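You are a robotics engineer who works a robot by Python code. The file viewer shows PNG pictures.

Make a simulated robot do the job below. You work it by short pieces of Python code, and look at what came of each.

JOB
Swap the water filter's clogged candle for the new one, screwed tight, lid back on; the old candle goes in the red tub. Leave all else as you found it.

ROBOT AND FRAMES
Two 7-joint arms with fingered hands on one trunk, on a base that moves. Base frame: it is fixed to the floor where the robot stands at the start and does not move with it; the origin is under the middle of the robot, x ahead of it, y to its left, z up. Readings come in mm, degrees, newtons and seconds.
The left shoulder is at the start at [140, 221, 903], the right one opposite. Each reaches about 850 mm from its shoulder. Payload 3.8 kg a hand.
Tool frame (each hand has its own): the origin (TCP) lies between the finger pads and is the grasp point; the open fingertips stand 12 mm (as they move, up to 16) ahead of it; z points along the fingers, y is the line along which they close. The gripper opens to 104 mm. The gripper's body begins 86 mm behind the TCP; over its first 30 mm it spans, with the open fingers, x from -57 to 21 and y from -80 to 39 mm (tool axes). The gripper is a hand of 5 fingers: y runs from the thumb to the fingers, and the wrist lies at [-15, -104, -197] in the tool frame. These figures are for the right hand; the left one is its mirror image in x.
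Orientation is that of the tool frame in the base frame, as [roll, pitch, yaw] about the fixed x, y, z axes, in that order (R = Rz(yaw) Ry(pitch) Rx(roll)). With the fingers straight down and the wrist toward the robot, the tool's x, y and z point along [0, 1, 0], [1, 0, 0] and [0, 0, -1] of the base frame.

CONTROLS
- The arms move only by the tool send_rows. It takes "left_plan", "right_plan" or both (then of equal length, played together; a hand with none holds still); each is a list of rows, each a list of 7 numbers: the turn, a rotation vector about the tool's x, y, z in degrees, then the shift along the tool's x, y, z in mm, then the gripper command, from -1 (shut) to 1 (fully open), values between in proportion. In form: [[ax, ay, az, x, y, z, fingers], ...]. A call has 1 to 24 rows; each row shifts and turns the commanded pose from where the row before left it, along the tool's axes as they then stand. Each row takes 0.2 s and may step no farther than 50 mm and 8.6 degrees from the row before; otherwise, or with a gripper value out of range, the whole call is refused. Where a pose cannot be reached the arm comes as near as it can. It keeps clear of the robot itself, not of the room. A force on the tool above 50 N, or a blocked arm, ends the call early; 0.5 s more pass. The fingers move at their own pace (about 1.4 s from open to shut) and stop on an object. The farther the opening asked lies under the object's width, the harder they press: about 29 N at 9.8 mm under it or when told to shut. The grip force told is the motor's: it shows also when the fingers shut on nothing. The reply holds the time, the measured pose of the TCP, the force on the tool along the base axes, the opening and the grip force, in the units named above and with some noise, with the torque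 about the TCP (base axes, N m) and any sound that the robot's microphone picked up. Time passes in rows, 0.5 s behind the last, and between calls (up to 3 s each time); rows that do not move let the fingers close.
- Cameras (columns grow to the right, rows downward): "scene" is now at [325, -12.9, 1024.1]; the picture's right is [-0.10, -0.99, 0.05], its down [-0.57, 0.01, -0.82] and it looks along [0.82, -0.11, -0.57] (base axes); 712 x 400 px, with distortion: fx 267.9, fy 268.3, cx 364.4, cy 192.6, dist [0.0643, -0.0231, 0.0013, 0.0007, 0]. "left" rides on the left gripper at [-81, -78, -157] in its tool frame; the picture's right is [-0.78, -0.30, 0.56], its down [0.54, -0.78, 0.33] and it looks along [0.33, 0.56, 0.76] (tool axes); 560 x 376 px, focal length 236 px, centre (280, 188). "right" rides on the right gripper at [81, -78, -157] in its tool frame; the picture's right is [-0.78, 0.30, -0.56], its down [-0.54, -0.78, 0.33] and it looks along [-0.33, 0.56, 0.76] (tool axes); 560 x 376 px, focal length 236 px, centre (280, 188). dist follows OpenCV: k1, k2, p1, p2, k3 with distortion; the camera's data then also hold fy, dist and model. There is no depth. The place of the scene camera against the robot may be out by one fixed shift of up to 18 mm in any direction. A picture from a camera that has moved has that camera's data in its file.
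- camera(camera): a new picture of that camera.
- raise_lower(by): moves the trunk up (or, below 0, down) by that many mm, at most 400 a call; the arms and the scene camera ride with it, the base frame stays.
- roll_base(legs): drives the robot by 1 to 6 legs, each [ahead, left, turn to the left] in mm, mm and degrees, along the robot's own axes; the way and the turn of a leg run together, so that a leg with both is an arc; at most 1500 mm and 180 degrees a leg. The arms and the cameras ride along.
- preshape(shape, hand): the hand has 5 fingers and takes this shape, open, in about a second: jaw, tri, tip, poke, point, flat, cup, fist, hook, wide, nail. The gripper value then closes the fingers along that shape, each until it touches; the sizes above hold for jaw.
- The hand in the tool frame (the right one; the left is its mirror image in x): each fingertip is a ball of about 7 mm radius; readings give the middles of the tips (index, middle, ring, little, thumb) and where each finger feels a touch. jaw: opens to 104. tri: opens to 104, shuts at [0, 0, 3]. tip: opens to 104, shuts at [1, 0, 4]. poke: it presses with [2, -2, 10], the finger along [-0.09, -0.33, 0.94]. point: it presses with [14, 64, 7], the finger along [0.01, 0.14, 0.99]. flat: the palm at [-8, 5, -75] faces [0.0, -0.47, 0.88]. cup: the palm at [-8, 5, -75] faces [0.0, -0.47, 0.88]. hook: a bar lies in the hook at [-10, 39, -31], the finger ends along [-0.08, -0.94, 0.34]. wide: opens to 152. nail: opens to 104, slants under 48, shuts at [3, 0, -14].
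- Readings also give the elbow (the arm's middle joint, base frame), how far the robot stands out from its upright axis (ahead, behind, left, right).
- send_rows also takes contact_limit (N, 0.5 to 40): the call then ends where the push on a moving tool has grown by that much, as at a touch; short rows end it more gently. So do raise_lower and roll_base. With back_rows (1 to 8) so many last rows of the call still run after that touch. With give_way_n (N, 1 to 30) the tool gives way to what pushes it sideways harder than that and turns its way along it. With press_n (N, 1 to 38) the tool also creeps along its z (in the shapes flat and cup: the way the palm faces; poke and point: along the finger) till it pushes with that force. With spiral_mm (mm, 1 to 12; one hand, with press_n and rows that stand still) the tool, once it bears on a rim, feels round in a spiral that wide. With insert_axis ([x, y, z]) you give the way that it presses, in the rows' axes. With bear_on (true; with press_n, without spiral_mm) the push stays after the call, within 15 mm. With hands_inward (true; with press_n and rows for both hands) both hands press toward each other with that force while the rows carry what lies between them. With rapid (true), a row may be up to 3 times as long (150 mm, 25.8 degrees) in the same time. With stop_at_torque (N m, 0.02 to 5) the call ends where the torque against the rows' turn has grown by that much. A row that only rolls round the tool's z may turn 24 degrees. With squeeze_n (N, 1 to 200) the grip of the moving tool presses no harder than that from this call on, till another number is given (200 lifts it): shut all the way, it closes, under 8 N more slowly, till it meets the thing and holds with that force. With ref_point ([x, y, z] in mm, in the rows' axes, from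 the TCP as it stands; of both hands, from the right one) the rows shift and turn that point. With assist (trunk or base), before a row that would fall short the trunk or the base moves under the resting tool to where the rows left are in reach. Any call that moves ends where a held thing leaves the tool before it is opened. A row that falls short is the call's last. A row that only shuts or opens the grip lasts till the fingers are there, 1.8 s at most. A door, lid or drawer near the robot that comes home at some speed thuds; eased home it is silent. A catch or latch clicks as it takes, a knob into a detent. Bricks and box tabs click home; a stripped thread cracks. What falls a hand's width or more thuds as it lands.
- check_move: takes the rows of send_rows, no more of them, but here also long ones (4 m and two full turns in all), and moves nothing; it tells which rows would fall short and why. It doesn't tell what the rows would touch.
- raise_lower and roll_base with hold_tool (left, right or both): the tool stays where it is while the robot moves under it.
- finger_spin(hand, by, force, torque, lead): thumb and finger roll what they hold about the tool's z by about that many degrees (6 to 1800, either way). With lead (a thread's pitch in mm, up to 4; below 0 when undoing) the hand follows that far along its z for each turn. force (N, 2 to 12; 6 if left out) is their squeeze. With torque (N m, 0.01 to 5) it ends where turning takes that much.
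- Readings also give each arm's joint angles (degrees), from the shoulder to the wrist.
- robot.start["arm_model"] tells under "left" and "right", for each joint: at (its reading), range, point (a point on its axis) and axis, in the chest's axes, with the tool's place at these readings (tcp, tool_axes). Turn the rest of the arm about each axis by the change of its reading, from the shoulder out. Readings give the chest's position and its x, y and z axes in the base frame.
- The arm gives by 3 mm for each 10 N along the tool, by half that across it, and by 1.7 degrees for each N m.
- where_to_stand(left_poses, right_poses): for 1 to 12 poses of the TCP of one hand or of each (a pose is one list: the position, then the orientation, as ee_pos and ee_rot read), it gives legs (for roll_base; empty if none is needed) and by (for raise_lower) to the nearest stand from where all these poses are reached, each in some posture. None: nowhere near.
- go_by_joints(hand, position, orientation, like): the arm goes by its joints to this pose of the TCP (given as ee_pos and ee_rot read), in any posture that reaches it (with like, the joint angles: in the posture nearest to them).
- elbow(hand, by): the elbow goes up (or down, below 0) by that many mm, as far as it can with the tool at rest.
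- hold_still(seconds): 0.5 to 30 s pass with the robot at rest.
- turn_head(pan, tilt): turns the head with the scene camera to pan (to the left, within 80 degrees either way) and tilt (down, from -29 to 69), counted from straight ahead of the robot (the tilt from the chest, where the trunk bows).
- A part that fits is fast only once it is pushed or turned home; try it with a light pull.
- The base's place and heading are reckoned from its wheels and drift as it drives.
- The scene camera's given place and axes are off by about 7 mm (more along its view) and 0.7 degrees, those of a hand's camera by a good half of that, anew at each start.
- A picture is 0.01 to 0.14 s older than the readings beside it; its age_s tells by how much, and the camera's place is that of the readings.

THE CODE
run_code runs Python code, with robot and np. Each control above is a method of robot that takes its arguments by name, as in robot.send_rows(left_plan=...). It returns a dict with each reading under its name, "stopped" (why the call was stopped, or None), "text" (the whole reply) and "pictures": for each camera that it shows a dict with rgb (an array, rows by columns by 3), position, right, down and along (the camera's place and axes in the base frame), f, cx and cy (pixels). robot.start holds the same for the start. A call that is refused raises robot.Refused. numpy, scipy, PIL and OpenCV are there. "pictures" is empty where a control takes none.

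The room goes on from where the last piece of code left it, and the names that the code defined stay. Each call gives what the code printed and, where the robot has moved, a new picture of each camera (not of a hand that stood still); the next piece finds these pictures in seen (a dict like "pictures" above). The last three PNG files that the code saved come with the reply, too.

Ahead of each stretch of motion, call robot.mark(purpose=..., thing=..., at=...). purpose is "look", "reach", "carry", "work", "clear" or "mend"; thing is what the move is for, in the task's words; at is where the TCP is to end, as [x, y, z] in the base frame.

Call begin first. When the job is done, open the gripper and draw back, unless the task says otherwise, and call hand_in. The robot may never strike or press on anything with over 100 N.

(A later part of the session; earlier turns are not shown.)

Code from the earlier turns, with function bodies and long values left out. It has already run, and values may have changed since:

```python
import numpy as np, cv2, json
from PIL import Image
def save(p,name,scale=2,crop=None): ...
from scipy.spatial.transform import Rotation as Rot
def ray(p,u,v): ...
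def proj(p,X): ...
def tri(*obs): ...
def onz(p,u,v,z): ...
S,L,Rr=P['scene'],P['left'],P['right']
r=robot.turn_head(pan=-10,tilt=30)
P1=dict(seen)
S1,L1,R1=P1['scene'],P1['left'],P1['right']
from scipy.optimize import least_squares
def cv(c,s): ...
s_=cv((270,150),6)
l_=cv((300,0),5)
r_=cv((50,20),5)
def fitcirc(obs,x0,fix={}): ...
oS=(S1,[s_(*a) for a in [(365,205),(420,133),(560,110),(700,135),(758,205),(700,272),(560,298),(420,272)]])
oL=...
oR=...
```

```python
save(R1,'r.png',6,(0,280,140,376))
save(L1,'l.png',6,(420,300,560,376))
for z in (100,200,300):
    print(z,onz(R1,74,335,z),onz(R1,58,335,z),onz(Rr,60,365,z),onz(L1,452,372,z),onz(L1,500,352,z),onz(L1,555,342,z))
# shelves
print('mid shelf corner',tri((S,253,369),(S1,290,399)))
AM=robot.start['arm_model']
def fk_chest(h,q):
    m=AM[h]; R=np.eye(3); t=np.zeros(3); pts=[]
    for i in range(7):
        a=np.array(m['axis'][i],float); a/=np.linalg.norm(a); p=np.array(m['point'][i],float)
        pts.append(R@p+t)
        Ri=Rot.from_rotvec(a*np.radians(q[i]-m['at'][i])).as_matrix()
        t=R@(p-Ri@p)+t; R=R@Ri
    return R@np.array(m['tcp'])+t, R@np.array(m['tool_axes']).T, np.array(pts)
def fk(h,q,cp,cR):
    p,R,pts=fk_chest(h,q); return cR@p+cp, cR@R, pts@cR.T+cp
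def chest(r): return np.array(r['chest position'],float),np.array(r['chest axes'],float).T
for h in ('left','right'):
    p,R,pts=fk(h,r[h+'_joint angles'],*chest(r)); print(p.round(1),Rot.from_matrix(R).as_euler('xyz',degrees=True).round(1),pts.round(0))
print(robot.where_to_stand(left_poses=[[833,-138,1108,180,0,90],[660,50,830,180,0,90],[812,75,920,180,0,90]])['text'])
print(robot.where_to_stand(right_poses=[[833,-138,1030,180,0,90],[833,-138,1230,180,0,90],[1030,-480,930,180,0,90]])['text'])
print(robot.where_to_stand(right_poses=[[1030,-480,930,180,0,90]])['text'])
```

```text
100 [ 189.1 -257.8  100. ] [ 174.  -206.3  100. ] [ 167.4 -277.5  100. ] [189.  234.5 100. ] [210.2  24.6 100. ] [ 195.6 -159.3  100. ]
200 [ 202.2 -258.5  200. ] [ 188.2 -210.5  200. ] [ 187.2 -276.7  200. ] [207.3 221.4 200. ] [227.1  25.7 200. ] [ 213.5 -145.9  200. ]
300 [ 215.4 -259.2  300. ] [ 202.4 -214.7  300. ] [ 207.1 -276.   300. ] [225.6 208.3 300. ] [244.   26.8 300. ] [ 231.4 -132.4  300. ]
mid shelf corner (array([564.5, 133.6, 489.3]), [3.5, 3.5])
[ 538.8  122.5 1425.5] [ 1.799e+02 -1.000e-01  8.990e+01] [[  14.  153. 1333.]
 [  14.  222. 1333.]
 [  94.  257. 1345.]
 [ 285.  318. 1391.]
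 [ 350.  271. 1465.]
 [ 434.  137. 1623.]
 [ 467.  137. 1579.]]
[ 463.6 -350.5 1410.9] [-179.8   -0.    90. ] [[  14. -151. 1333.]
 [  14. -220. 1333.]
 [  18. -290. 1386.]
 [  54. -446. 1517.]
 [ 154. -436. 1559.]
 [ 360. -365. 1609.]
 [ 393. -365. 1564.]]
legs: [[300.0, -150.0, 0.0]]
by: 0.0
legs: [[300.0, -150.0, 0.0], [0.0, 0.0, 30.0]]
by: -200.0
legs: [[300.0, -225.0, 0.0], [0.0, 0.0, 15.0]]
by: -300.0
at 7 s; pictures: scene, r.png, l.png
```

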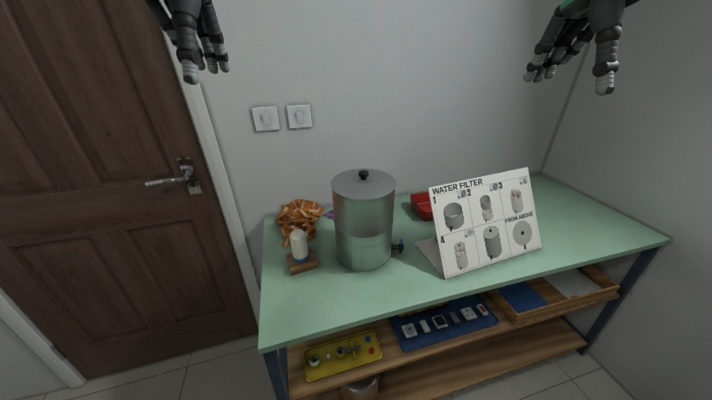

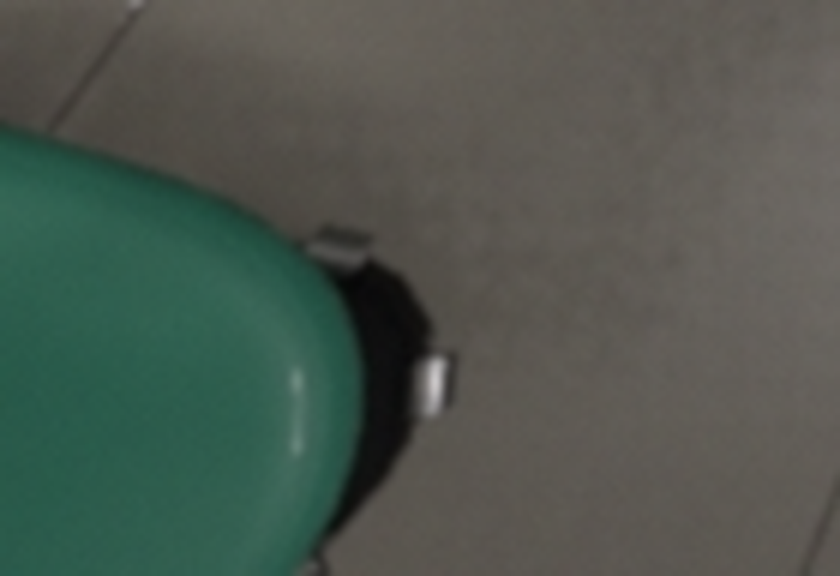

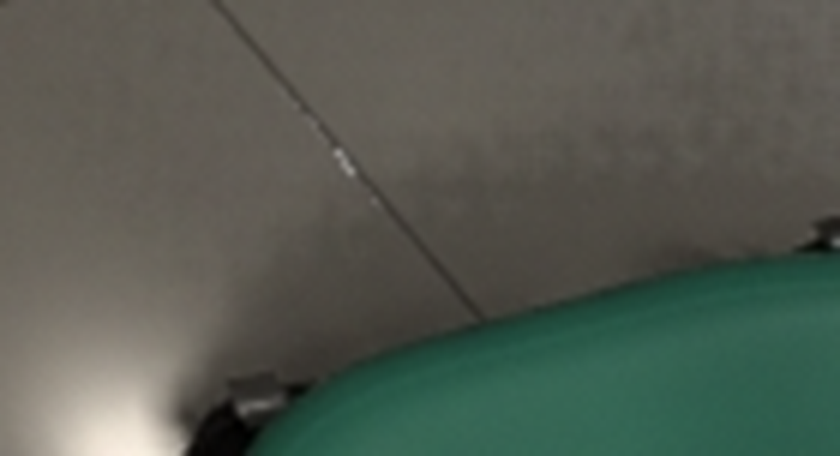

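```python
print('bottom shelf r corner',tri((S,694,333),(S1,587,347)))
print('mid shelf r',tri((S,630,290),(S1,517,325)))
def Rz(a): return Rot.from_euler('z',a,degrees=True).as_matrix()
def Re(e): return Rot.from_euler('xyz',e,degrees=True).as_matrix()
def eul(R): return Rot.from_matrix(R).as_euler('xyz',degrees=True)
def down(yaw): return Re([180,0,yaw])
def ik(h,p,R,q0,cp,cR,w=0.02,marg=2):
    lo=np.array(AM[h]['range'])[:,0]+marg; hi=np.array(AM[h]['range'])[:,1]-marg
    q0=np.clip(np.array(q0,float),lo+1e-3,hi-1e-3)
    def res(q):
        a,B,_=fk(h,q,cp,cR)
        return np.r_[a-p,np.degrees(Rot.from_matrix(B@R.T).as_rotvec())*4,w*(q-q0)]
    s=least_squares(res,q0,bounds=(lo,hi),max_nfev=40)
    return s.x,np.linalg.norm(s.fun[:3]),np.linalg.norm(s.fun[3:6])/4
def stand(x,y,hd): return np.array([x,y,0])+Rz(hd)@np.array([-23,0,1333.6]),Rz(hd)
for q4 in (2,10,20,30,40):
    q=np.array(r['right_joint angles']); q[3]=q4; pts=fk_chest('right',q)[2]; print(q4,np.linalg.norm(pts[5]-pts[1]).round())
cp,cR=stand(315,-200,7)
np.set_printoptions(suppress=True,linewidth=200,precision=1)
for h in ('left','right'):
  for sgn in (1,-1):
    q=r[h+'_joint angles']
    for k in range(0,7):
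        yaw=90+sgn*k*25
        q,ep,er=ik(h,np.array([833,-138,1030.]),down(yaw),q,cp,cR)
        print(h,yaw,q.round(),round(ep,1),round(er,1),fk(h,q,cp,cR)[2][3].round())
```

```text
bottom shelf r corner (array([  724.6, -1245.3,   128.6]), [7.6, 7.6])
mid shelf r (array([ 692. , -748.3,  456.9]), [3.3, 3.3])
2 621.0
10 623.0
20 621.0
30 614.0
40 603.0
left 90 [ 60.  24. -72.  96.  31. -78.  60.] 0.0 0.0 [ 536.  143. 1201.]
left 115 [ 59.  16. -71.  90.  23. -94.  81.] 0.0 0.0 [ 549.  103. 1194.]
left 140 [  59.    6.  -69.   79.   19. -108.   99.] 0.0 0.0 [ 560.   55. 1193.]
left 165 [  70.   -1.  -79.   63.   37. -113.  124.] 0.0 0.0 [ 582.   19. 1238.]
left 190 [  77.  -12.  -89.   40.   57. -113.  142.] 0.0 0.0 [ 586.  -34. 1273.]
left 215 [  79.  -21.  -92.   18.   71. -113.  155.] 8.6 2.1 [ 576.  -78. 1285.]
left 240 [  81.  -21.  -95.    9.   86. -113.  170.] 20.0 5.7 [ 577.  -78. 1289.]
left 90 [ 60.  24. -72.  96.  31. -78.  60.] 0.0 0.0 [ 536.  143. 1201.]
left 65 [ 60.  29. -71.  95.  46. -63.  32.] 0.0 0.0 [ 527.  166. 1209.]
left 40 [ 60.  29. -67.  87.  67. -59.  -6.] 0.0 0.0 [ 528.  166. 1209.]
left 15 [ 61.  23. -63.  75.  84. -67. -42.] 0.0 0.0 [ 542.  141. 1208.]
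left -10 [ 65.  14. -61.  57.  92. -82. -73.] 0.0 0.0 [ 565.   97. 1223.]
left -35 [  73.   -1.  -63.   29.   94.  -97. -104.] 0.0 0.0 [ 589.   24. 1259.]
left -60 [  78.  -12.  -72.   11.   95. -105. -132.] 12.4 3.0 [ 589.  -33. 1286.]
right 90 [ -64.  145.   49.  115. -127.   45.  -76.] 83.7 12.6 [ 610. -537. 1427.]
right 115 [ -64.  145.   46.  112. -129.   32.  -96.] 69.9 8.2 [ 610. -538. 1426.]
right 140 [ -64.  145.   44.  108. -113.   18. -131.] 63.7 6.2 [ 610. -538. 1425.]
right 165 [ -64.  145.   43.  108.  -93.   12. -170.] 64.3 11.2 [ 610. -538. 1424.]
right 190 [ -64.  145.   40.  111. -113.    4. -170.] 67.8 24.6 [ 610. -540. 1423.]
right 215 [ -64.  145.   34.  100. -162.  -30. -139.] 82.7 29.3 [ 610. -542. 1421.]
right 240 [ -64.  145.   32.   99. -162.  -37. -158.] 93.0 40.6 [ 610. -542. 1420.]
right 90 [ -64.  145.   49.  115. -127.   45.  -76.] 83.7 12.6 [ 610. -537. 1427.]
right 65 [ -64.  145.   51.  115. -120.   56.  -59.] 100.5 17.9 [ 610. -536. 1428.]
right 40 [ -64.  145.   53.  114. -109.   64.  -43.] 117.3 23.2 [ 610. -536. 1429.]
right 15 [-64. 145.  55. 112. -97.  70. -27.] 131.5 27.6 [ 610. -535. 1429.]
right -10 [-64. 145.  55. 108. -83.  72.  -9.] 141.4 30.7 [ 610. -535. 1430.]
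right -35 [-64. 145.  55. 105. -69.  71.   8.] 145.3 32.0 [ 610. -535. 1429.]
right -60 [-64. 145.  53. 101. -55.  67.  26.] 142.6 31.2 [ 610. -536. 1429.]
at 7 s; pictures: none, as the robot has not moved
```

```python
qR0=[60,24,72,96,-31,78,-60]
for cand in ([60,24,72,96,-31,78,-60],[60,24,-72,96,31,-78,60],[60,24,72,96,-31,-78,-60],[60,24,-72,96,31,78,60]):
    q,ep,er=ik('right',np.array([833,-138,1030.]),down(100),cand,cp,cR); print(q.round(),round(ep,1),round(er,1),fk('right',q,cp,cR)[2][3].round())
qR0=ik('right',np.array([833,-138,1030.]),down(100),qR0,cp,cR)[0]
for st in [(315,-200,7),(330,-200,7),(330,-240,7)]:
  cp,cR=stand(*st)
  for tilt in (0,10,20,30):
    R=Rot.from_euler('y',-tilt,degrees=True).as_matrix()@down(90)
    tip=np.array([1030,-470,806.]); p=tip-R[:,2]*105
    q,ep,er=ik('right',p,R,qR0,cp,cR); pts=fk('right',q,cp,cR)[2]
    print(st,tilt,p.round(),q.round(),round(ep,1),round(er,1),'elb',pts[3].round(),'wr',pts[5].round())
```

```text
[  19.  -21.  -17.   96.  157.   84. -169.] 0.0 0.0 [ 460. -292. 1089.]
[ 59.  23. -72.  96.  30. -80.  64.] 0.0 0.0 [ 613. -476. 1200.]
[ 20. -18. -18.  96. -21. -84.  13.] 0.0 0.0 [ 466. -302. 1086.]
[  85.   25. -102.   96.   47.  -67.   81.] 0.0 0.0 [ 644. -478. 1305.]
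(315, -200, 7) 0 [1030. -470.  911.] [  66.    9.   11.    4.  162.   34. -170.] 14.0 8.6 elb [ 637. -434. 1242.] wr [ 935. -447. 1103.]
(315, -200, 7) 10 [1012. -470.  909.] [  36.    3.   11.   53.  162.   41. -170.] 16.2 11.6 elb [ 553. -413. 1114.] wr [ 879. -429. 1075.]
(315, -200, 7) 20 [ 994. -470.  905.] [  24.    1.   11.   66.  162.   31. -170.] 14.0 10.8 elb [ 502. -411. 1078.] wr [ 829. -432. 1043.]
(315, -200, 7) 30 [ 978. -470.  897.] [  21.   38.  -33.   71.  162.   20. -112.] 0.0 0.0 elb [ 487. -569. 1118.] wr [ 788. -485. 1016.]
(330, -200, 7) 0 [1030. -470.  911.] [  66.    9.   11.    4.  162.   35. -170.] 22.1 9.0 elb [ 652. -434. 1242.] wr [ 950. -446. 1102.]
(330, -200, 7) 10 [1012. -470.  909.] [  31.    2.   11.   60.  162.   43. -170.] 16.3 12.1 elb [ 549. -411. 1099.] wr [ 877. -427. 1075.]
(330, -200, 7) 20 [ 994. -470.  905.] [  88.   40. -145.   70.  162.   27.  -30.] 3.6 2.8 elb [ 626. -564. 1301.] wr [ 826. -497. 1048.]
(330, -200, 7) 30 [ 978. -470.  897.] [  17.   38.  -30.   75.  162.   21. -113.] 0.0 0.0 elb [ 487. -574. 1113.] wr [ 788. -485. 1016.]
(330, -240, 7) 0 [1030. -470.  911.] [  66.    6.   11.    4.  162.   36. -170.] 21.1 6.6 elb [ 652. -460. 1243.] wr [ 951. -457. 1104.]
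(330, -240, 7) 10 [1012. -470.  909.] [  31.   -1.    9.   61.  162.   44. -170.] 12.7 9.5 elb [ 547. -437. 1098.] wr [ 876. -439. 1078.]
(330, -240, 7) 20 [ 994. -470.  905.] [  20.   -2.    9.   72.  162.   33. -170.] 10.9 8.4 elb [ 499. -438. 1069.] wr [ 827. -443. 1047.]
(330, -240, 7) 30 [ 978. -470.  897.] [  15.   30.  -24.   77.  162.   24. -123.] 0.0 0.0 elb [ 482. -580. 1090.] wr [ 788. -485. 1016.]
at 7 s; pictures: none, as the robot has not moved
```

```python
qR0=[59,23,-72,96,30,-80,64]
for st in [(315,-200,7),(330,-200,7),(330,-240,7)]:
  cp,cR=stand(*st)
  for tilt in (0,10,20,30):
    R=Rot.from_euler('y',-tilt,degrees=True).as_matrix()@down(90)
    tip=np.array([1030,-470,806.]); p=tip-R[:,2]*105
    q,ep,er=ik('right',p,R,[70,23,-100,60,60,-80,64],cp,cR); pts=fk('right',q,cp,cR)[2]
    print(st,tilt,p.round(),q.round(),round(ep,1),round(er,1),'elb',pts[3].round(),'wr',pts[5].round())
```

```text
(315, -200, 7) 0 [1030. -470.  911.] [ 66.  29. -84.  30.  75. -33.  15.] 0.0 0.0 elb [ 619. -501. 1228.] wr [ 926. -485. 1108.]
(315, -200, 7) 10 [1012. -470.  909.] [ 67.  42. -96.  55.  45. -23.  55.] 0.0 0.0 elb [ 594. -564. 1238.] wr [ 875. -485. 1086.]
(315, -200, 7) 20 [ 994. -470.  905.] [ 53.  48. -81.  67.   6. -24.  82.] 0.0 0.0 elb [ 558. -592. 1208.] wr [ 829. -485. 1054.]
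(315, -200, 7) 30 [ 978. -470.  897.] [ 50.  51. -86.  71. -29. -30. 117.] 0.0 0.0 elb [ 544. -603. 1202.] wr [ 788. -485. 1016.]
(330, -200, 7) 0 [1030. -470.  911.] [ 67.  35. -89.  42.  70. -33.  25.] 0.0 0.0 elb [ 625. -531. 1234.] wr [ 926. -485. 1108.]
(330, -200, 7) 10 [1012. -470.  909.] [ 66.  46. -95.  61.  39. -25.  60.] 0.0 0.0 elb [ 599. -579. 1239.] wr [ 875. -485. 1086.]
(330, -200, 7) 20 [ 994. -470.  905.] [ 52.  51. -81.  71.   4. -26.  85.] 0.0 0.0 elb [ 564. -604. 1211.] wr [ 829. -485. 1054.]
(330, -200, 7) 30 [ 978. -470.  897.] [ 51.  53. -89.  75. -29. -32. 119.] 0.0 0.0 elb [ 554. -612. 1209.] wr [ 788. -485. 1016.]
(330, -240, 7) 0 [1030. -470.  911.] [ 68.  32. -92.  44.  65. -34.  34.] 0.0 0.0 elb [ 631. -558. 1235.] wr [ 926. -485. 1108.]
(330, -240, 7) 10 [1012. -470.  909.] [ 66.  42. -94.  63.  35. -29.  65.] 0.0 0.0 elb [ 607. -605. 1235.] wr [ 875. -485. 1086.]
(330, -240, 7) 20 [ 994. -470.  905.] [ 55.  47. -86.  73.   3. -31.  88.] 0.0 0.0 elb [ 577. -629. 1211.] wr [ 829. -485. 1054.]
(330, -240, 7) 30 [ 978. -470.  897.] [ 54.  49. -93.  77. -25. -37. 117.] 0.0 0.0 elb [ 569. -637. 1208.] wr [ 788. -485. 1016.]
at 7 s; pictures: none, as the robot has not moved
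```

```python
robot.mark(purpose="reach",thing="water filter lid",at=[836,-13,1424])
r=robot.roll_base(legs=[[304,-218,7]])
print(r['text'])
r=robot.turn_head(pan=-3,tilt=45)
print(r['head pan, tilt'])
```

```text
time: 10.1
left_ee_pos: [837.4, -17.4, 1426.3]
left_ee_rot: [179.8, -0.1, 96.7]
left_contact_force: [-0.1, -0.1, 0.4]
left_wrist_torque: [0.0, 0.02, 0.01]
left_finger_gap: 103.7
left_gripper_force: 0.0
left_shape: jaw
left_fingertips: [[-6.0, 58.0, 3.0], [10.8, 58.8, 3.6], [28.6, 60.1, 0.6], [42.2, 56.4, -18.0], [-0.4, -59.0, 1.7]]
left_joint angles: [98.5, 23.6, -48.8, 78.8, 56.5, -109.6, 39.4]
left_elbow: [559.9, 147.4, 1393.1]
right_ee_pos: [817.6, -497.4, 1410.2]
right_ee_rot: [-179.9, -0.1, 96.6]
right_contact_force: [0.6, 0.3, 0.3]
right_wrist_torque: [0.01, 0.04, 0.0]
right_finger_gap: 103.5
right_gripper_force: 0.0
right_shape: jaw
right_fingertips: [[5.8, 57.9, 3.6], [-11.2, 59.6, 4.2], [-27.7, 59.1, -0.3], [-43.3, 57.3, -19.1], [0.4, -59.2, 1.5]]
right_joint angles: [-3.5, 127.1, 24.8, 94.5, -62.5, 68.0, -160.2]
right_elbow: [419.7, -638.5, 1519.3]
trunk travel left (down, up): [-403.0, 53.0]
robot x, y, heading: [319.0, -203.5, 6.8]
stands out: [615.0, 362.0, 397.0, 523.0]
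chest position: [290.5, -205.1, 1334.1]
chest axes: [[0.9931, 0.1169, -0.0095], [-0.1169, 0.9931, 0.0007], [0.0095, 0.0004, 1.0]]
head pan, tilt: [-10.0, 29.9]
[-3.0, 44.9]
at 11 s; pictures: scene, right, left
```

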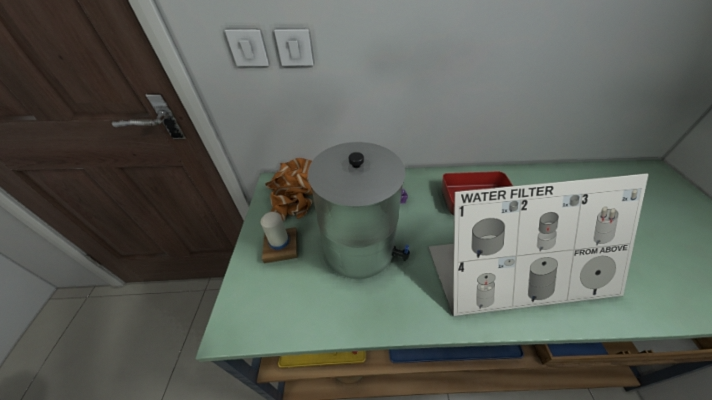

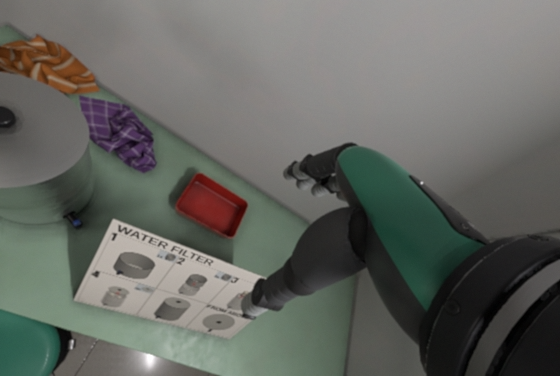

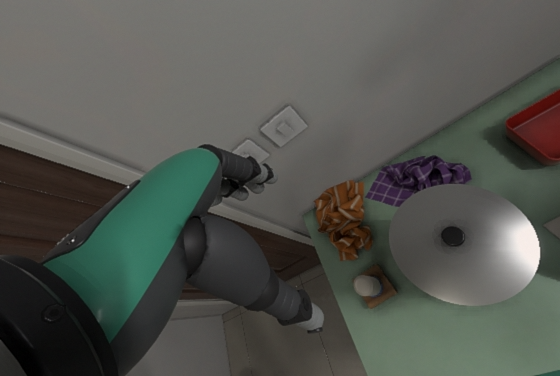

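```python
P2=dict(seen)
S2,L2,R2=P2['scene'],P2['left'],P2['right']
for k in P2: print({a:v for a,v in P2[k].items() if a!='rgb'})
save(S2,'s.png',6,(240,130,440,300))
save(L2,'l.png',6,(330,160,560,330))
save(R2,'r.png',5,(0,60,280,280))
```

```text
{'position': array([ 420. , -195. , 1450.9]), 'right': array([ 0.1, -1. ,  0. ]), 'down': array([-0.7, -0. , -0.7]), 'along': array([ 0.7,  0. , -0.7]), 'f': 267.9, 'cx': 364.4, 'cy': 192.6, 'fy': 268.3, 'dist': array([ 0.1, -0. ,  0. ,  0. ,  0. ]), 'model': 'radial', 'age_s': 0.024}
{'position': array([ 728.8, -424.8, 1567.6]), 'right': array([ 0.4, -0.7,  0.6]), 'down': array([-0.7, -0.6, -0.3]), 'along': array([ 0.6, -0.3, -0.8]), 'f': 236.4, 'cx': 280.0, 'cy': 188.0, 'age_s': 0.045}
{'position': array([ 769.6, -107.4, 1581.6]), 'right': array([-0.2, -0.8, -0.6]), 'down': array([-0.8,  0.4, -0.3]), 'along': array([ 0.5,  0.4, -0.8]), 'f': 236.4, 'cx': 280.0, 'cy': 188.0, 'age_s': 0.036}
at 11 s; pictures: s.png, l.png, r.png
```

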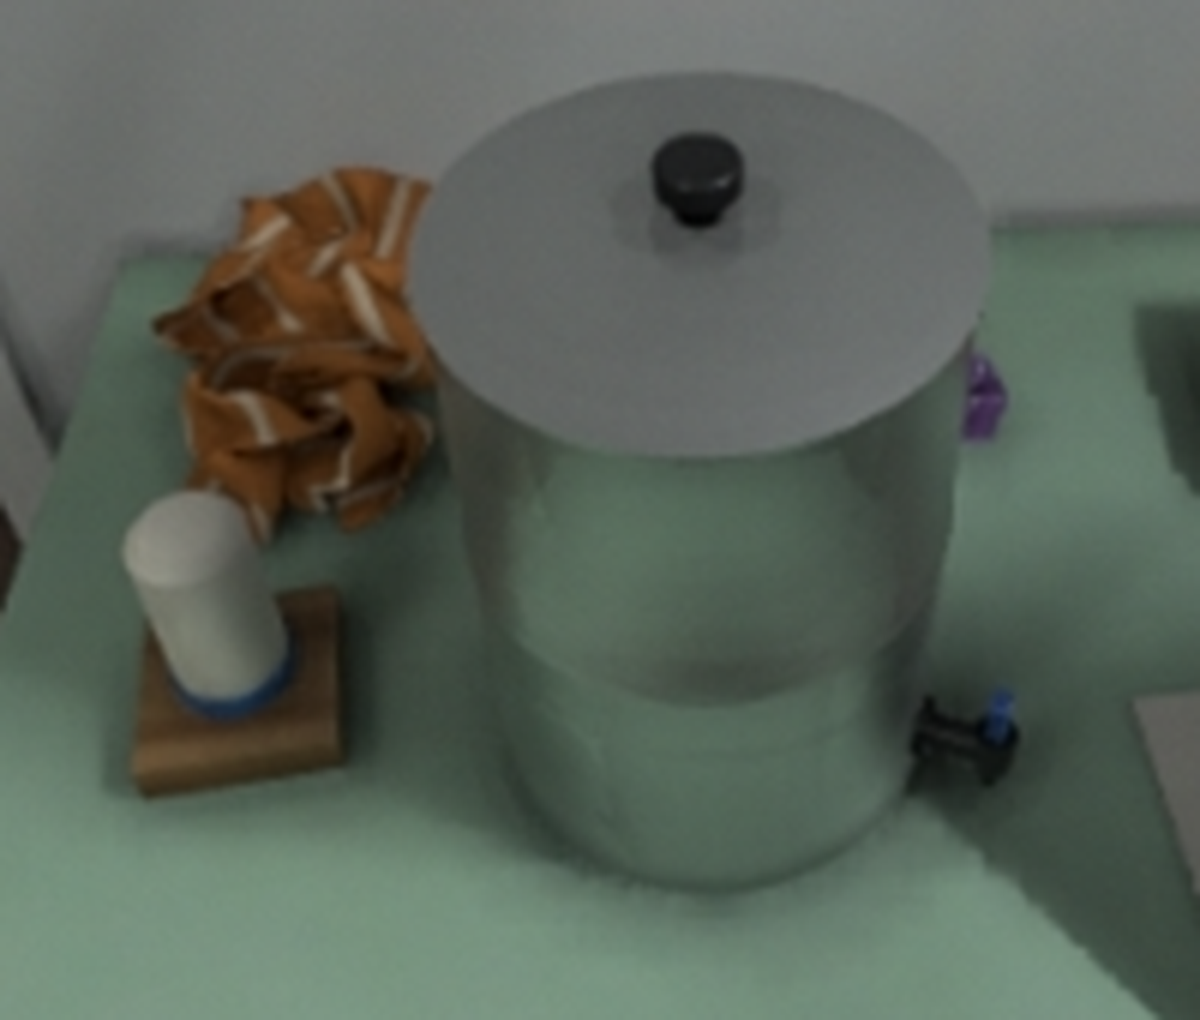

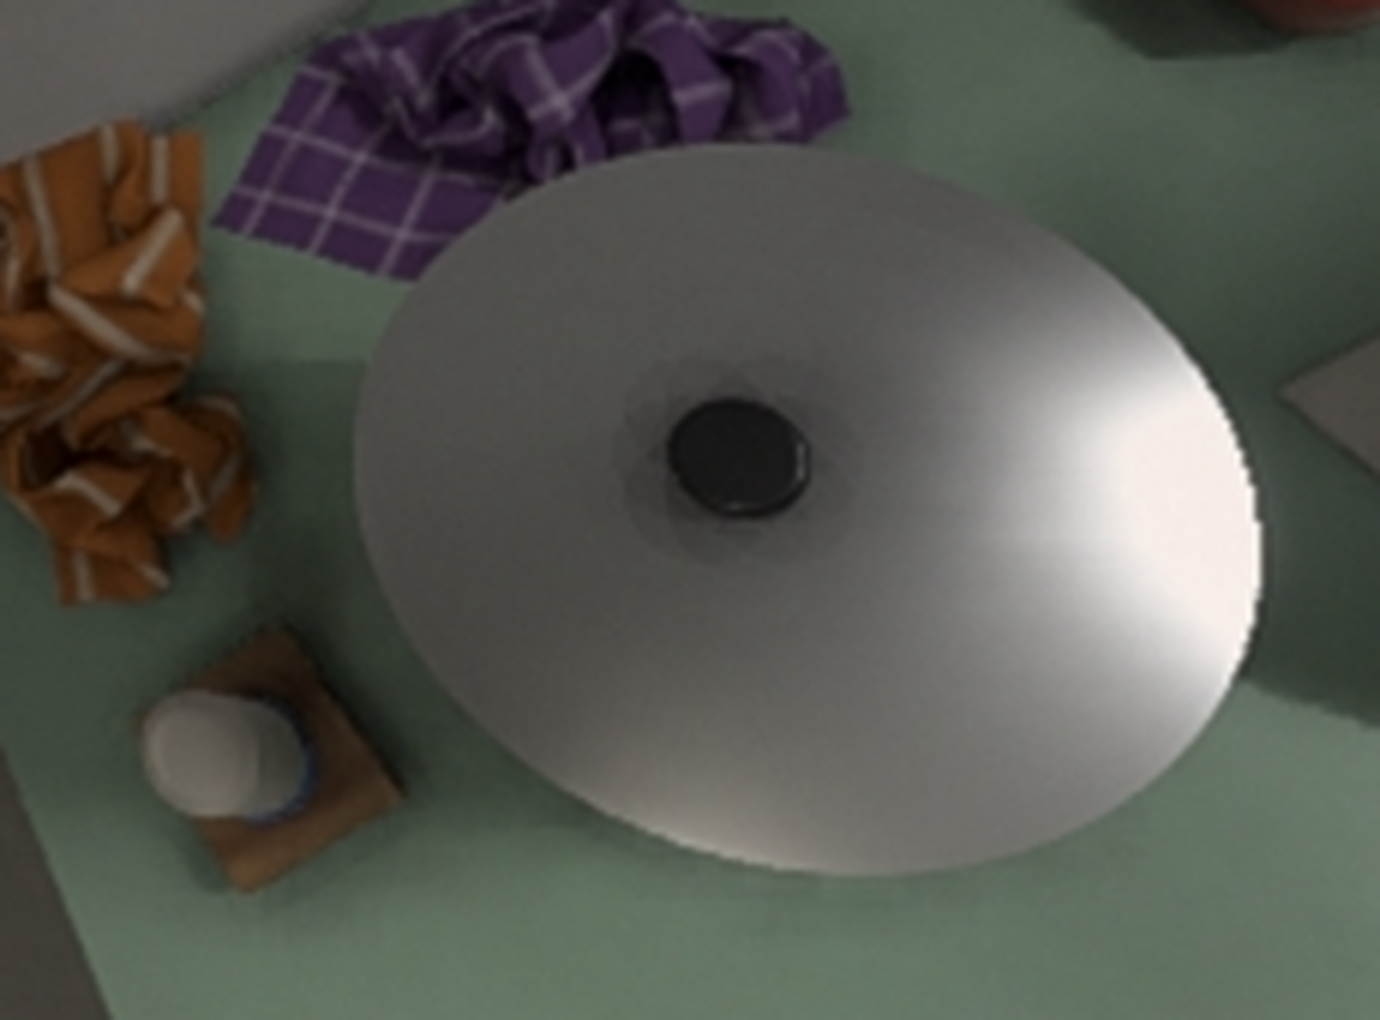

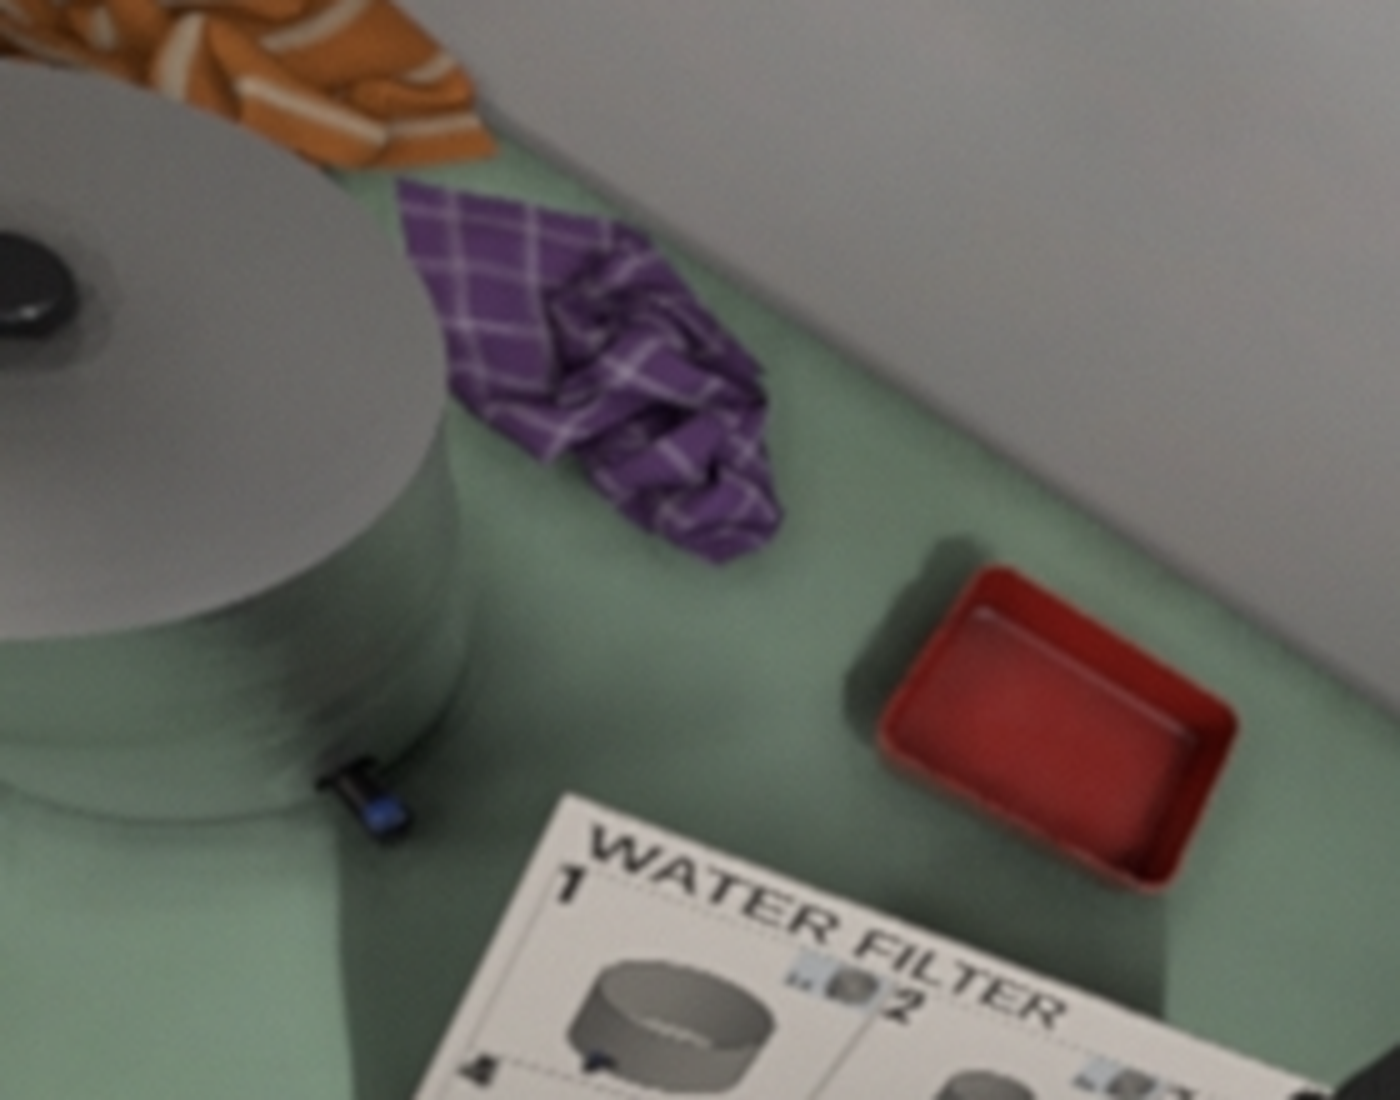

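```python
s_=cv((240,130),6); l_=cv((330,160),6); r_=cv((0,60),5)
print('knob top',tri((S2,*s_(697,165)),(L2,*l_(735,455)),(R2,*r_(18,278))), tri((L2,*l_(735,455)),(R2,*r_(18,278))))
print('cand top',tri((S2,*s_(186,535)),(L2,*l_(197,752))))
print('card tl',tri((S2,455,191.5),(R2,*r_(565,792))))
print('card tr',tri((S2,648.5,174),(R2,270.5,279)))
print('purple corner',tri((L2,*l_(212,222)),(R2,*r_(398,180))))
print('tap',tri((S2,*s_(1002,697)),(R2,*r_(385,812))))
print('block',tri((S2,*s_(135,770)),(L2,*l_(245,890))),tri((S2,*s_(340,588)),(L2,*l_(280,622))))
oS=(S2,[s_(*a) for a in [(410,270),(470,145),(600,85),(720,72),(880,112),(990,245),(930,380),(710,458),(520,415)]])
oL=(L2,[l_(*a) for a in [(354,460),(420,280),(560,178),(740,143),(950,185),(1150,320),(1262,550),(1180,750),(1020,850),(860,877),(620,820),(430,670)]])
oR=(R2,[r_(*a) for a in [(50,66),(200,103),(335,177),(420,275),(448,370),(390,505),(220,603),(20,638)]])
for ob in ([oL,oR],[oS,oL],[oS,oL,oR]): print(fitcirc(ob,[830,-130,1100,100]))
for ob in ([oL],[oR],[oS]): print(fitcirc(ob,[830,-130,1100,100],{3:100}))
print('knob',fitcirc([(L2,[l_(*a) for a in [(668,452),(735,398),(811,462),(745,518)]])],[830,-130,1116,15],{2:1114}))
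for a in [(995,560),(1245,720),(1160,900),(872,738)]: print(onz(R2,*r_(*a),865))
print('tub',tri((S2,443,174.5),(R2,*r_(995,568))),tri((S2,502,172),(R2,*r_(1237,722))))
print('table',[onz(S2,*a,800) for a in [(196,358.5),(711,335),(261,173)]])
```

```text
knob top (array([ 849.3, -149.6, 1111.7]), [3.0, 5.6, 3.7]) (array([ 850.4, -146.9, 1101.5]), [3.4, 3.4])
cand top (array([831.2,  68.6, 923.9]), [3.1, 3.1])
card tl (array([ 822.3, -353.8, 1059.7]), [1.9, 1.9])
card tr (array([ 867.5, -689.4, 1097.2]), [23.8, 23.8])
purple corner (array([1102.3,   -7. ,  794. ]), [0.8, 0.8])
tap (array([ 810.8, -277.9,  868.9]), [1.0, 1.0])
block (array([778.9,  97.7, 824.6]), [2.1, 2.1]) (array([885.8,  36.2, 818. ]), [2.9, 2.9])
(array([ 846.5, -146.1, 1076.1,  102.9]), array([-1.4, -2.5, -2.2, -1.7, -2.2, -1.7,  0.8,  0.1,  0.4,  1.2,  0.7, -0.1, -0.4,  2.4,  3.1,  2.2,  2.4,  1.4, -0.7, -1.7]))
(array([ 843.7, -148. , 1086.3,  100.2]), array([-4.4, -1.5, -0.8,  1.3,  2.7,  4. ,  3.2,  1. , -3.1,  2.2,  0.6, -0.3, -1.2, -3.1, -3.7, -1.5, -1.6, -0.4,  1.3,  2.3,  2.9]))
(array([ 845.5, -148.8, 1084. ,  101.2]), array([-4. , -0.6, -0.1,  1.7,  2.3,  2.6,  1.4, -0.5, -3.8,  1.7, -0.9, -2.3, -3.4, -5. , -5. , -1.9, -1.2,  0.4,  2.3,  3.2,  3.2, -2.2,  0.8,  2.2,  2.1,  2.9,  2.9,  1.2,  0.2]))
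(array([ 843.3, -145.1, 1086.5,  100. ]), array([-0.2, -0.4,  0.2,  0.6, -0.3, -0.7,  0.9, -0.4, -0.4,  0.4,  0.1,  0.1]))
(array([ 847.3, -153.2, 1085.9,  100. ]), array([-0.9,  0.8,  0.7, -0.5, -0.2,  0.1, -0.2,  0.3]))
(array([ 842.4, -152.1, 1088. ,  100. ]), array([-0.8,  1.2, -0.1,  0.2, -0.6, -0.2,  0.3,  0.9, -0.9]))
knob (array([ 844.2, -145.6, 1114. ,   15.7]), array([-0.3,  0.3, -0.3,  0.3]))
[1108.7 -404.8  865. ]
[1129.7 -599.4  865. ]
[ 990.9 -614.1  865. ]
[ 969.9 -418.7  865. ]
tub (array([1105.4, -409.9,  859.7]), [2.4, 2.4]) (array([1121.2, -597.4,  867.2]), [3.4, 3.4])
table [array([557.6, 164.1, 800. ]), array([ 677. , -935.8,  800. ]), array([1137.8,  228.8,  800. ])]
at 11 s; pictures: none, as the robot has not moved
```

```python
from scipy.spatial.transform import Slerp
def pose(h): return np.array(r[h+'_ee_pos'],float),Re(r[h+'_ee_rot'])
def gcmd(mm): return float(np.clip(mm/104*2-1,-1,1))
def rows_from(poses,p0,R0,grips):
    out=[];p,R=p0,R0
    for (p1,R1_),g in zip(poses,grips):
        out.append([*map(float,np.degrees(Rot.from_matrix(R.T@R1_).as_rotvec())),*map(float,R.T@(p1-p)),float(g)])
        p,R=p1,R1_
    return out
def path(p0,R0,wps,step=40,astep=7.5,n=None,rnd=0,ease=True):
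    # wps: list of (p,R); polyline with rounded corners, eased timing
    Ps=[np.array(p0,float)]+[np.array(w[0],float) for w in wps]; Rs=[R0]+[w[1] for w in wps]
    seg=[max(np.linalg.norm(Ps[i+1]-Ps[i])/step,np.degrees(Rot.from_matrix(Rs[i].T@Rs[i+1]).magnitude())/astep,1e-6) for i in range(len(wps))]
    T=np.r_[0,np.cumsum(seg)]; sl=Slerp(T,Rot.from_matrix(np.array(Rs)))
    lin=lambda t: np.array([np.interp(t,T,[p[k] for p in Ps]) for k in range(3)])
    if n is None: n=int(np.ceil(T[-1]+(1.2 if ease and T[-1]>1.5 else 0)))
    n=max(n,1)
    w=np.ones(n)
    if ease and n>=4: w[0]=w[-1]=0.4
    ts=np.cumsum(w)/w.sum()*T[-1]; ts[-1]=T[-1]
    out=[]
    for t in ts:
        d=min(rnd,t,T[-1]-t)
        p=np.mean([lin(t+e) for e in np.linspace(-d,d,9)],0) if d>0 else lin(t)
        out.append((p,sl(min(t,T[-1])).as_matrix()))
    return out
def plan(h,wps,g,g0=None,**k):
    p0,R0=pose(h); ps=path(p0,R0,wps,**k)
    gs=[g]*len(ps) if g0 is None else np.linspace(g0,g,len(ps)+1)[1:]
    return rows_from(ps,p0,R0,gs)
def show(h,x=None):
    x=x or r
    print('t',x['time'],'stopped:',x['stopped'])
    for k in ('ee_pos','ee_rot','contact_force','wrist_torque','finger_gap','gripper_force','fingertips','joint angles','elbow'): print(' ',h,k,x.get(h+'_'+k))
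    known=set(robot.start.keys())
    for k in x:
        if k not in known: print('  *',k,x[k])
rows=plan('left',[([844,-144,1175],down(97))],gcmd(58),g0=1)
print(len(rows),robot.check_move(left_plan=rows)['text'])
robot.mark(purpose="reach",thing="water filter lid",at=[844,-144,1175])
r=robot.send_rows(left_plan=rows); show('left')
```

```text
9 every row is in reach
left fingertips at the last pose, as now bent (base frame): [[901.0, -144.0, 1173.0], [900.0, -127.0, 1172.0], [899.0, -110.0, 1176.0], [894.0, -95.0, 1195.0], [784.0, -152.0, 1174.0]]
t 13.5 stopped: None
  left ee_pos [843.3, -145.3, 1175.2]
  left ee_rot [-180.0, -0.1, 97.2]
  left contact_force [0.4, 0.1, -0.8]
  left wrist_torque [-0.02, -0.01, 0.01]
  left finger_gap 54.0
  left gripper_force 0.0
  left fingertips [[-6.6, 31.9, 3.8], [11.2, 37.5, 4.0], [26.4, 36.4, 0.2], [42.4, 37.4, -12.2], [0.3, -33.3, 3.1]]
  left joint angles [79.6, 20.5, -70.9, 94.2, 45.7, -91.8, 65.6]
  left elbow [571.4, 126.9, 1286.6]
  * left joints allow a turn about the tool's z of [130.0, -100.0]
at 13 s; pictures: scene, left
```

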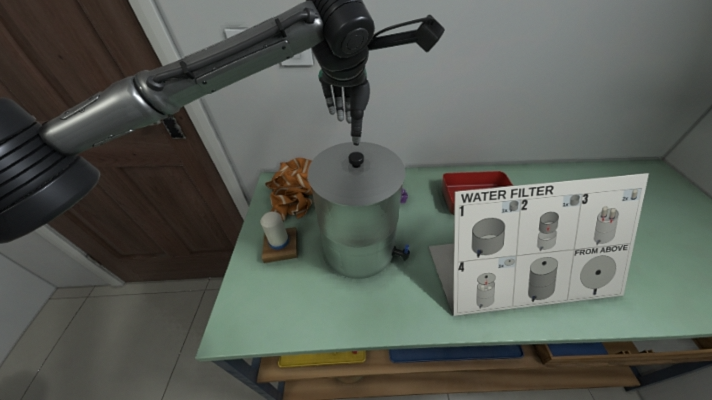

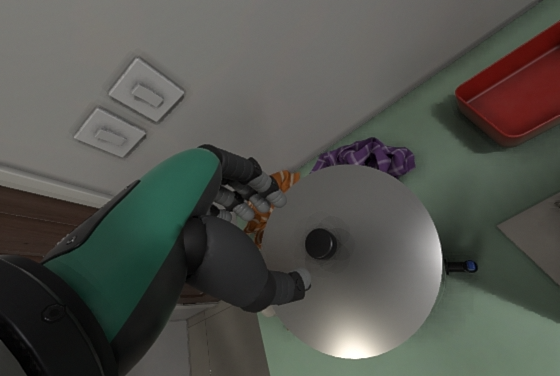

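```python
P3=dict(seen); S3,L3=P3['scene'],P3['left']
def tips(h,x=None):
    x=x or r
    return np.array(x[h+'_ee_pos'])+np.array(x[h+'_fingertips'])@Re(x[h+'_ee_rot']).T
def overlay(p,name,scale,crop,pts=(),circs=(),balls=()):
    im=np.asarray(p['rgb'])[crop[1]:crop[3],crop[0]:crop[2]].astype(np.uint8)
    im=np.array(Image.fromarray(im).resize((im.shape[1]*scale,im.shape[0]*scale),Image.LANCZOS))
    f=lambda X:((proj(p,X)-crop[:2])*scale)
    for X in pts:
        u=f(X)[0]; cv2.drawMarker(im,(int(u[0]),int(u[1])),(255,0,0),cv2.MARKER_CROSS,10,1)
    for X in balls:
        u=f(X)[0]; d=(np.array(X)-p['position'])@p['along']; cv2.circle(im,(int(u[0]),int(u[1])),int(7/d*p['f']*scale),(255,255,0),1)
    t=np.linspace(0,2*np.pi,90)
    for c in circs:
        C=np.stack([c[0]+c[3]*np.cos(t),c[1]+c[3]*np.sin(t),c[2]+0*t],1)
        cv2.polylines(im,[f(C).astype(np.int32)],True,(0,255,255),1)
    Image.fromarray(im).save(name)
overlay(L3,'l.png',5,(200,150,460,370),circs=[(844,-145.5,1086,100),(844,-145.5,1114,15.7)],balls=tips('left'))
overlay(S3,'s.png',8,(300,70,420,215),circs=[(844,-145.5,1086,100),(844,-145.5,1114,15.7)],balls=tips('left'))
```

```text
at 13 s; pictures: l.png, s.png
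```

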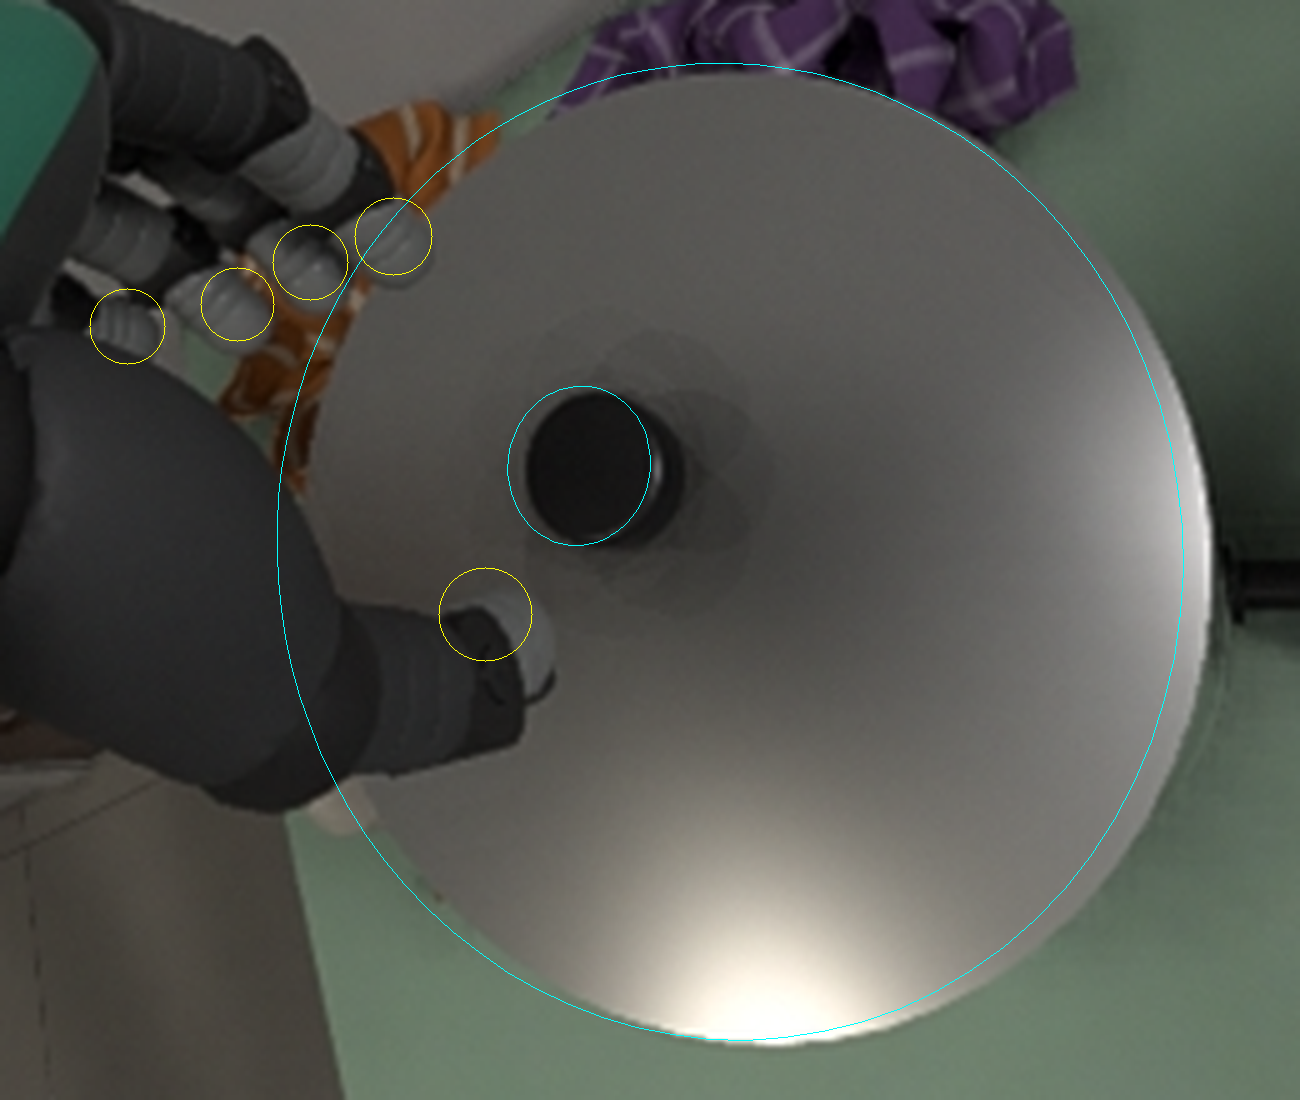

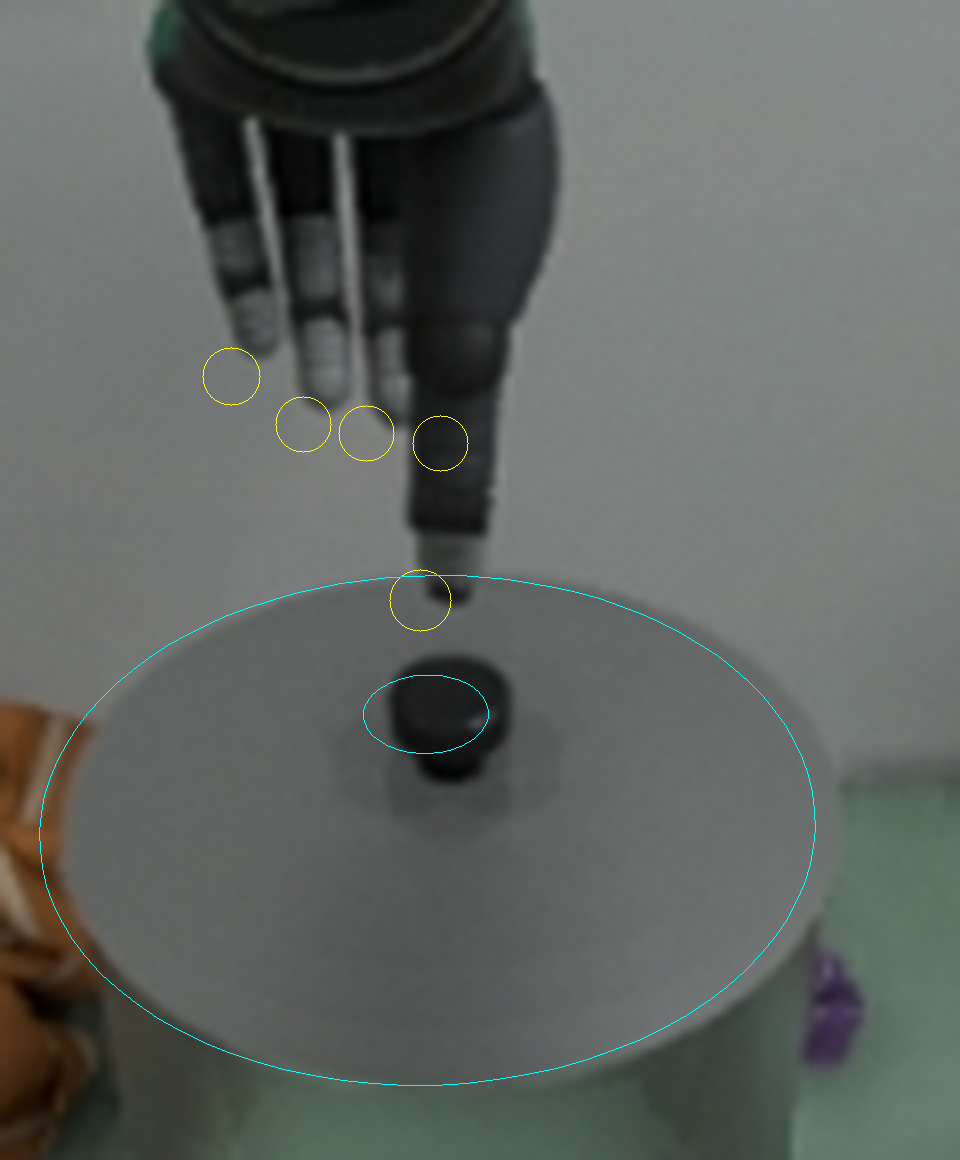

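```python
l_=cv((200,150),5)
oL3=(L3,[l_(*a) for a in [(310,470),(345,330),(430,200),(560,112),(740,72),(930,115),(1100,260),(1190,430),(1214,560),(1160,790),(1000,975),(780,1046),(560,1002),(400,860)]])
print(fitcirc([oL3],[830,-130,1100,100],{3:100}))
print(fitcirc([oL3,oL],[830,-130,1100,100]))
l2=cv((330,160),6)
print(tri((L3,*l_(592,467)),(L2,*l2(735,455))))
for z in (1110,1113,1116): print(onz(L3,*l_(592,467),z))
```

```text
(array([ 841.7, -148.5, 1081.6,  100. ]), array([-2.4,  0. ,  1.4,  0.1,  0.1,  0.2, -0.7, -0. ,  0.5, -0.4, -0.4, -0.2,  1.2,  0.6]))
(array([ 844.3, -146. , 1074.4,  102.7]), array([-2.4, -0.2,  1.1, -0.4, -0.3, -0. , -0.7,  0.2,  0.9,  0.3,  0.4,  0.7,  2.1,  1.3, -0. ,  0.1,  0.8,  1.1, -0.1, -0.9,  0.3, -1.3, -1.4, -0.6, -0.6, -0.3]))
(array([ 845.4, -145.7, 1106.6]), [0.8, 0.8])
[ 843.5 -146.9 1110. ]
[ 842.6 -148.1 1113. ]
[ 841.7 -149.3 1116. ]
at 13 s; pictures: none, as the robot has not moved
```

```python
robot.mark(purpose="reach",thing="water filter lid",at=[843.7,-148.5,1106])
r=robot.send_rows(left_plan=plan('left',[([843.7,-148.5,1130],down(97))],gcmd(54),step=25))
r=robot.send_rows(left_plan=plan('left',[([843.7,-148.5,1106],down(97))],gcmd(54),step=10,ease=False),contact_limit=4); show('left')
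if not r['stopped']:
    r=robot.send_rows(left_plan=[[0,0,0,0,0,0,-1]]); show('left'); print(r['text'])
```

```text
t 16.6 stopped: None
  left ee_pos [844.7, -149.3, 1105.9]
  left ee_rot [-179.8, 0.2, 97.3]
  left contact_force [0.8, 0.5, -1.0]
  left wrist_torque [-0.02, 0.02, 0.0]
  left finger_gap 55.1
  left gripper_force 0.1
  left fingertips [[-5.3, 33.7, 4.0], [11.4, 34.5, 3.8], [27.4, 35.3, 0.0], [41.9, 36.7, -12.8], [0.3, -34.9, 3.0]]
  left joint angles [73.3, 21.3, -75.2, 94.2, 40.1, -85.5, 68.7]
  left elbow [566.1, 128.8, 1254.7]
  * left joints allow a turn about the tool's z of [130.0, -100.0]
t 18.6 stopped: None
  left ee_pos [844.7, -149.3, 1105.8]
  left ee_rot [-179.9, 0.2, 97.4]
  left contact_force [0.6, -0.6, -1.3]
  left wrist_torque [0.01, -0.01, -0.01]
  left finger_gap 24.4
  left gripper_force 21.6
  left fingertips [[-6.6, 21.9, 3.7], [10.6, 26.5, 4.1], [25.9, 18.7, -0.2], [42.4, 20.9, -11.8], [-0.9, -12.1, 1.5]]
  left joint angles [73.2, 21.3, -75.3, 94.2, 40.0, -85.4, 68.8]
  left elbow [564.4, 129.1, 1258.5]
  * left_mean force [0.07, -0.04, 0.27]
  * left_touch [[-3.7, 17.6, 4.4], [10.3, 21.1, 3.3], None, None, [1.0, -7.8, 2.9]]
  * right_mean force [-0.1, 0.03, 0.1]
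  * left joints allow a turn about the tool's z of [130.0, -100.0]
time: 18.6
left_ee_pos: [844.7, -149.3, 1105.8]
left_ee_rot: [-179.9, 0.2, 97.4]
left_contact_force: [0.6, -0.6, -1.3]
left_mean force: [0.07, -0.04, 0.27]
left_wrist_torque: [0.01, -0.01, -0.01]
left_finger_gap: 24.4
left_gripper_force: 21.6
left_shape: jaw
left_fingertips: [[-6.6, 21.9, 3.7], [10.6, 26.5, 4.1], [25.9, 18.7, -0.2], [42.4, 20.9, -11.8], [-0.9, -12.1, 1.5]]
left_touch: [[-3.7, 17.6, 4.4], [10.3, 21.1, 3.3], -, -, [1.0, -7.8, 2.9]]
left_joint angles: [73.2, 21.3, -75.3, 94.2, 40.0, -85.4, 68.8]
left_elbow: [564.4, 129.1, 1258.5]
right_ee_pos: [817.5, -496.8, 1411.0]
right_ee_rot: [-179.9, -0.1, 96.6]
right_contact_force: [1.1, 0.5, -0.1]
right_mean force: [-0.1, 0.03, 0.1]
right_wrist_torque: [0.0, -0.01, 0.01]
right_finger_gap: 103.5
right_gripper_force: 0.1
right_shape: jaw
right_fingertips: [[5.8, 57.9, 3.6], [-11.2, 59.6, 4.2], [-27.7, 59.1, -0.3], [-43.3, 57.3, -19.1], [0.4, -59.2, 1.5]]
right_joint angles: [-3.5, 127.0, 24.7, 94.8, -62.6, 67.9, -160.0]
right_elbow: [419.7, -642.0, 1518.8]
left joints allow a turn about the tool's z of: [130.0, -100.0]
trunk travel left (down, up): [-403.0, 53.0]
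robot x, y, heading: [318.9, -203.5, 6.8]
stands out: [592.0, 362.0, 369.0, 523.0]
chest position: [290.4, -204.1, 1335.3]
chest axes: [[0.9931, 0.1169, -0.0083], [-0.1169, 0.9931, 0.0001], [0.0082, 0.0009, 1.0]]
head pan, tilt: [-3.0, 44.9]
at 19 s; pictures: scene, left
```

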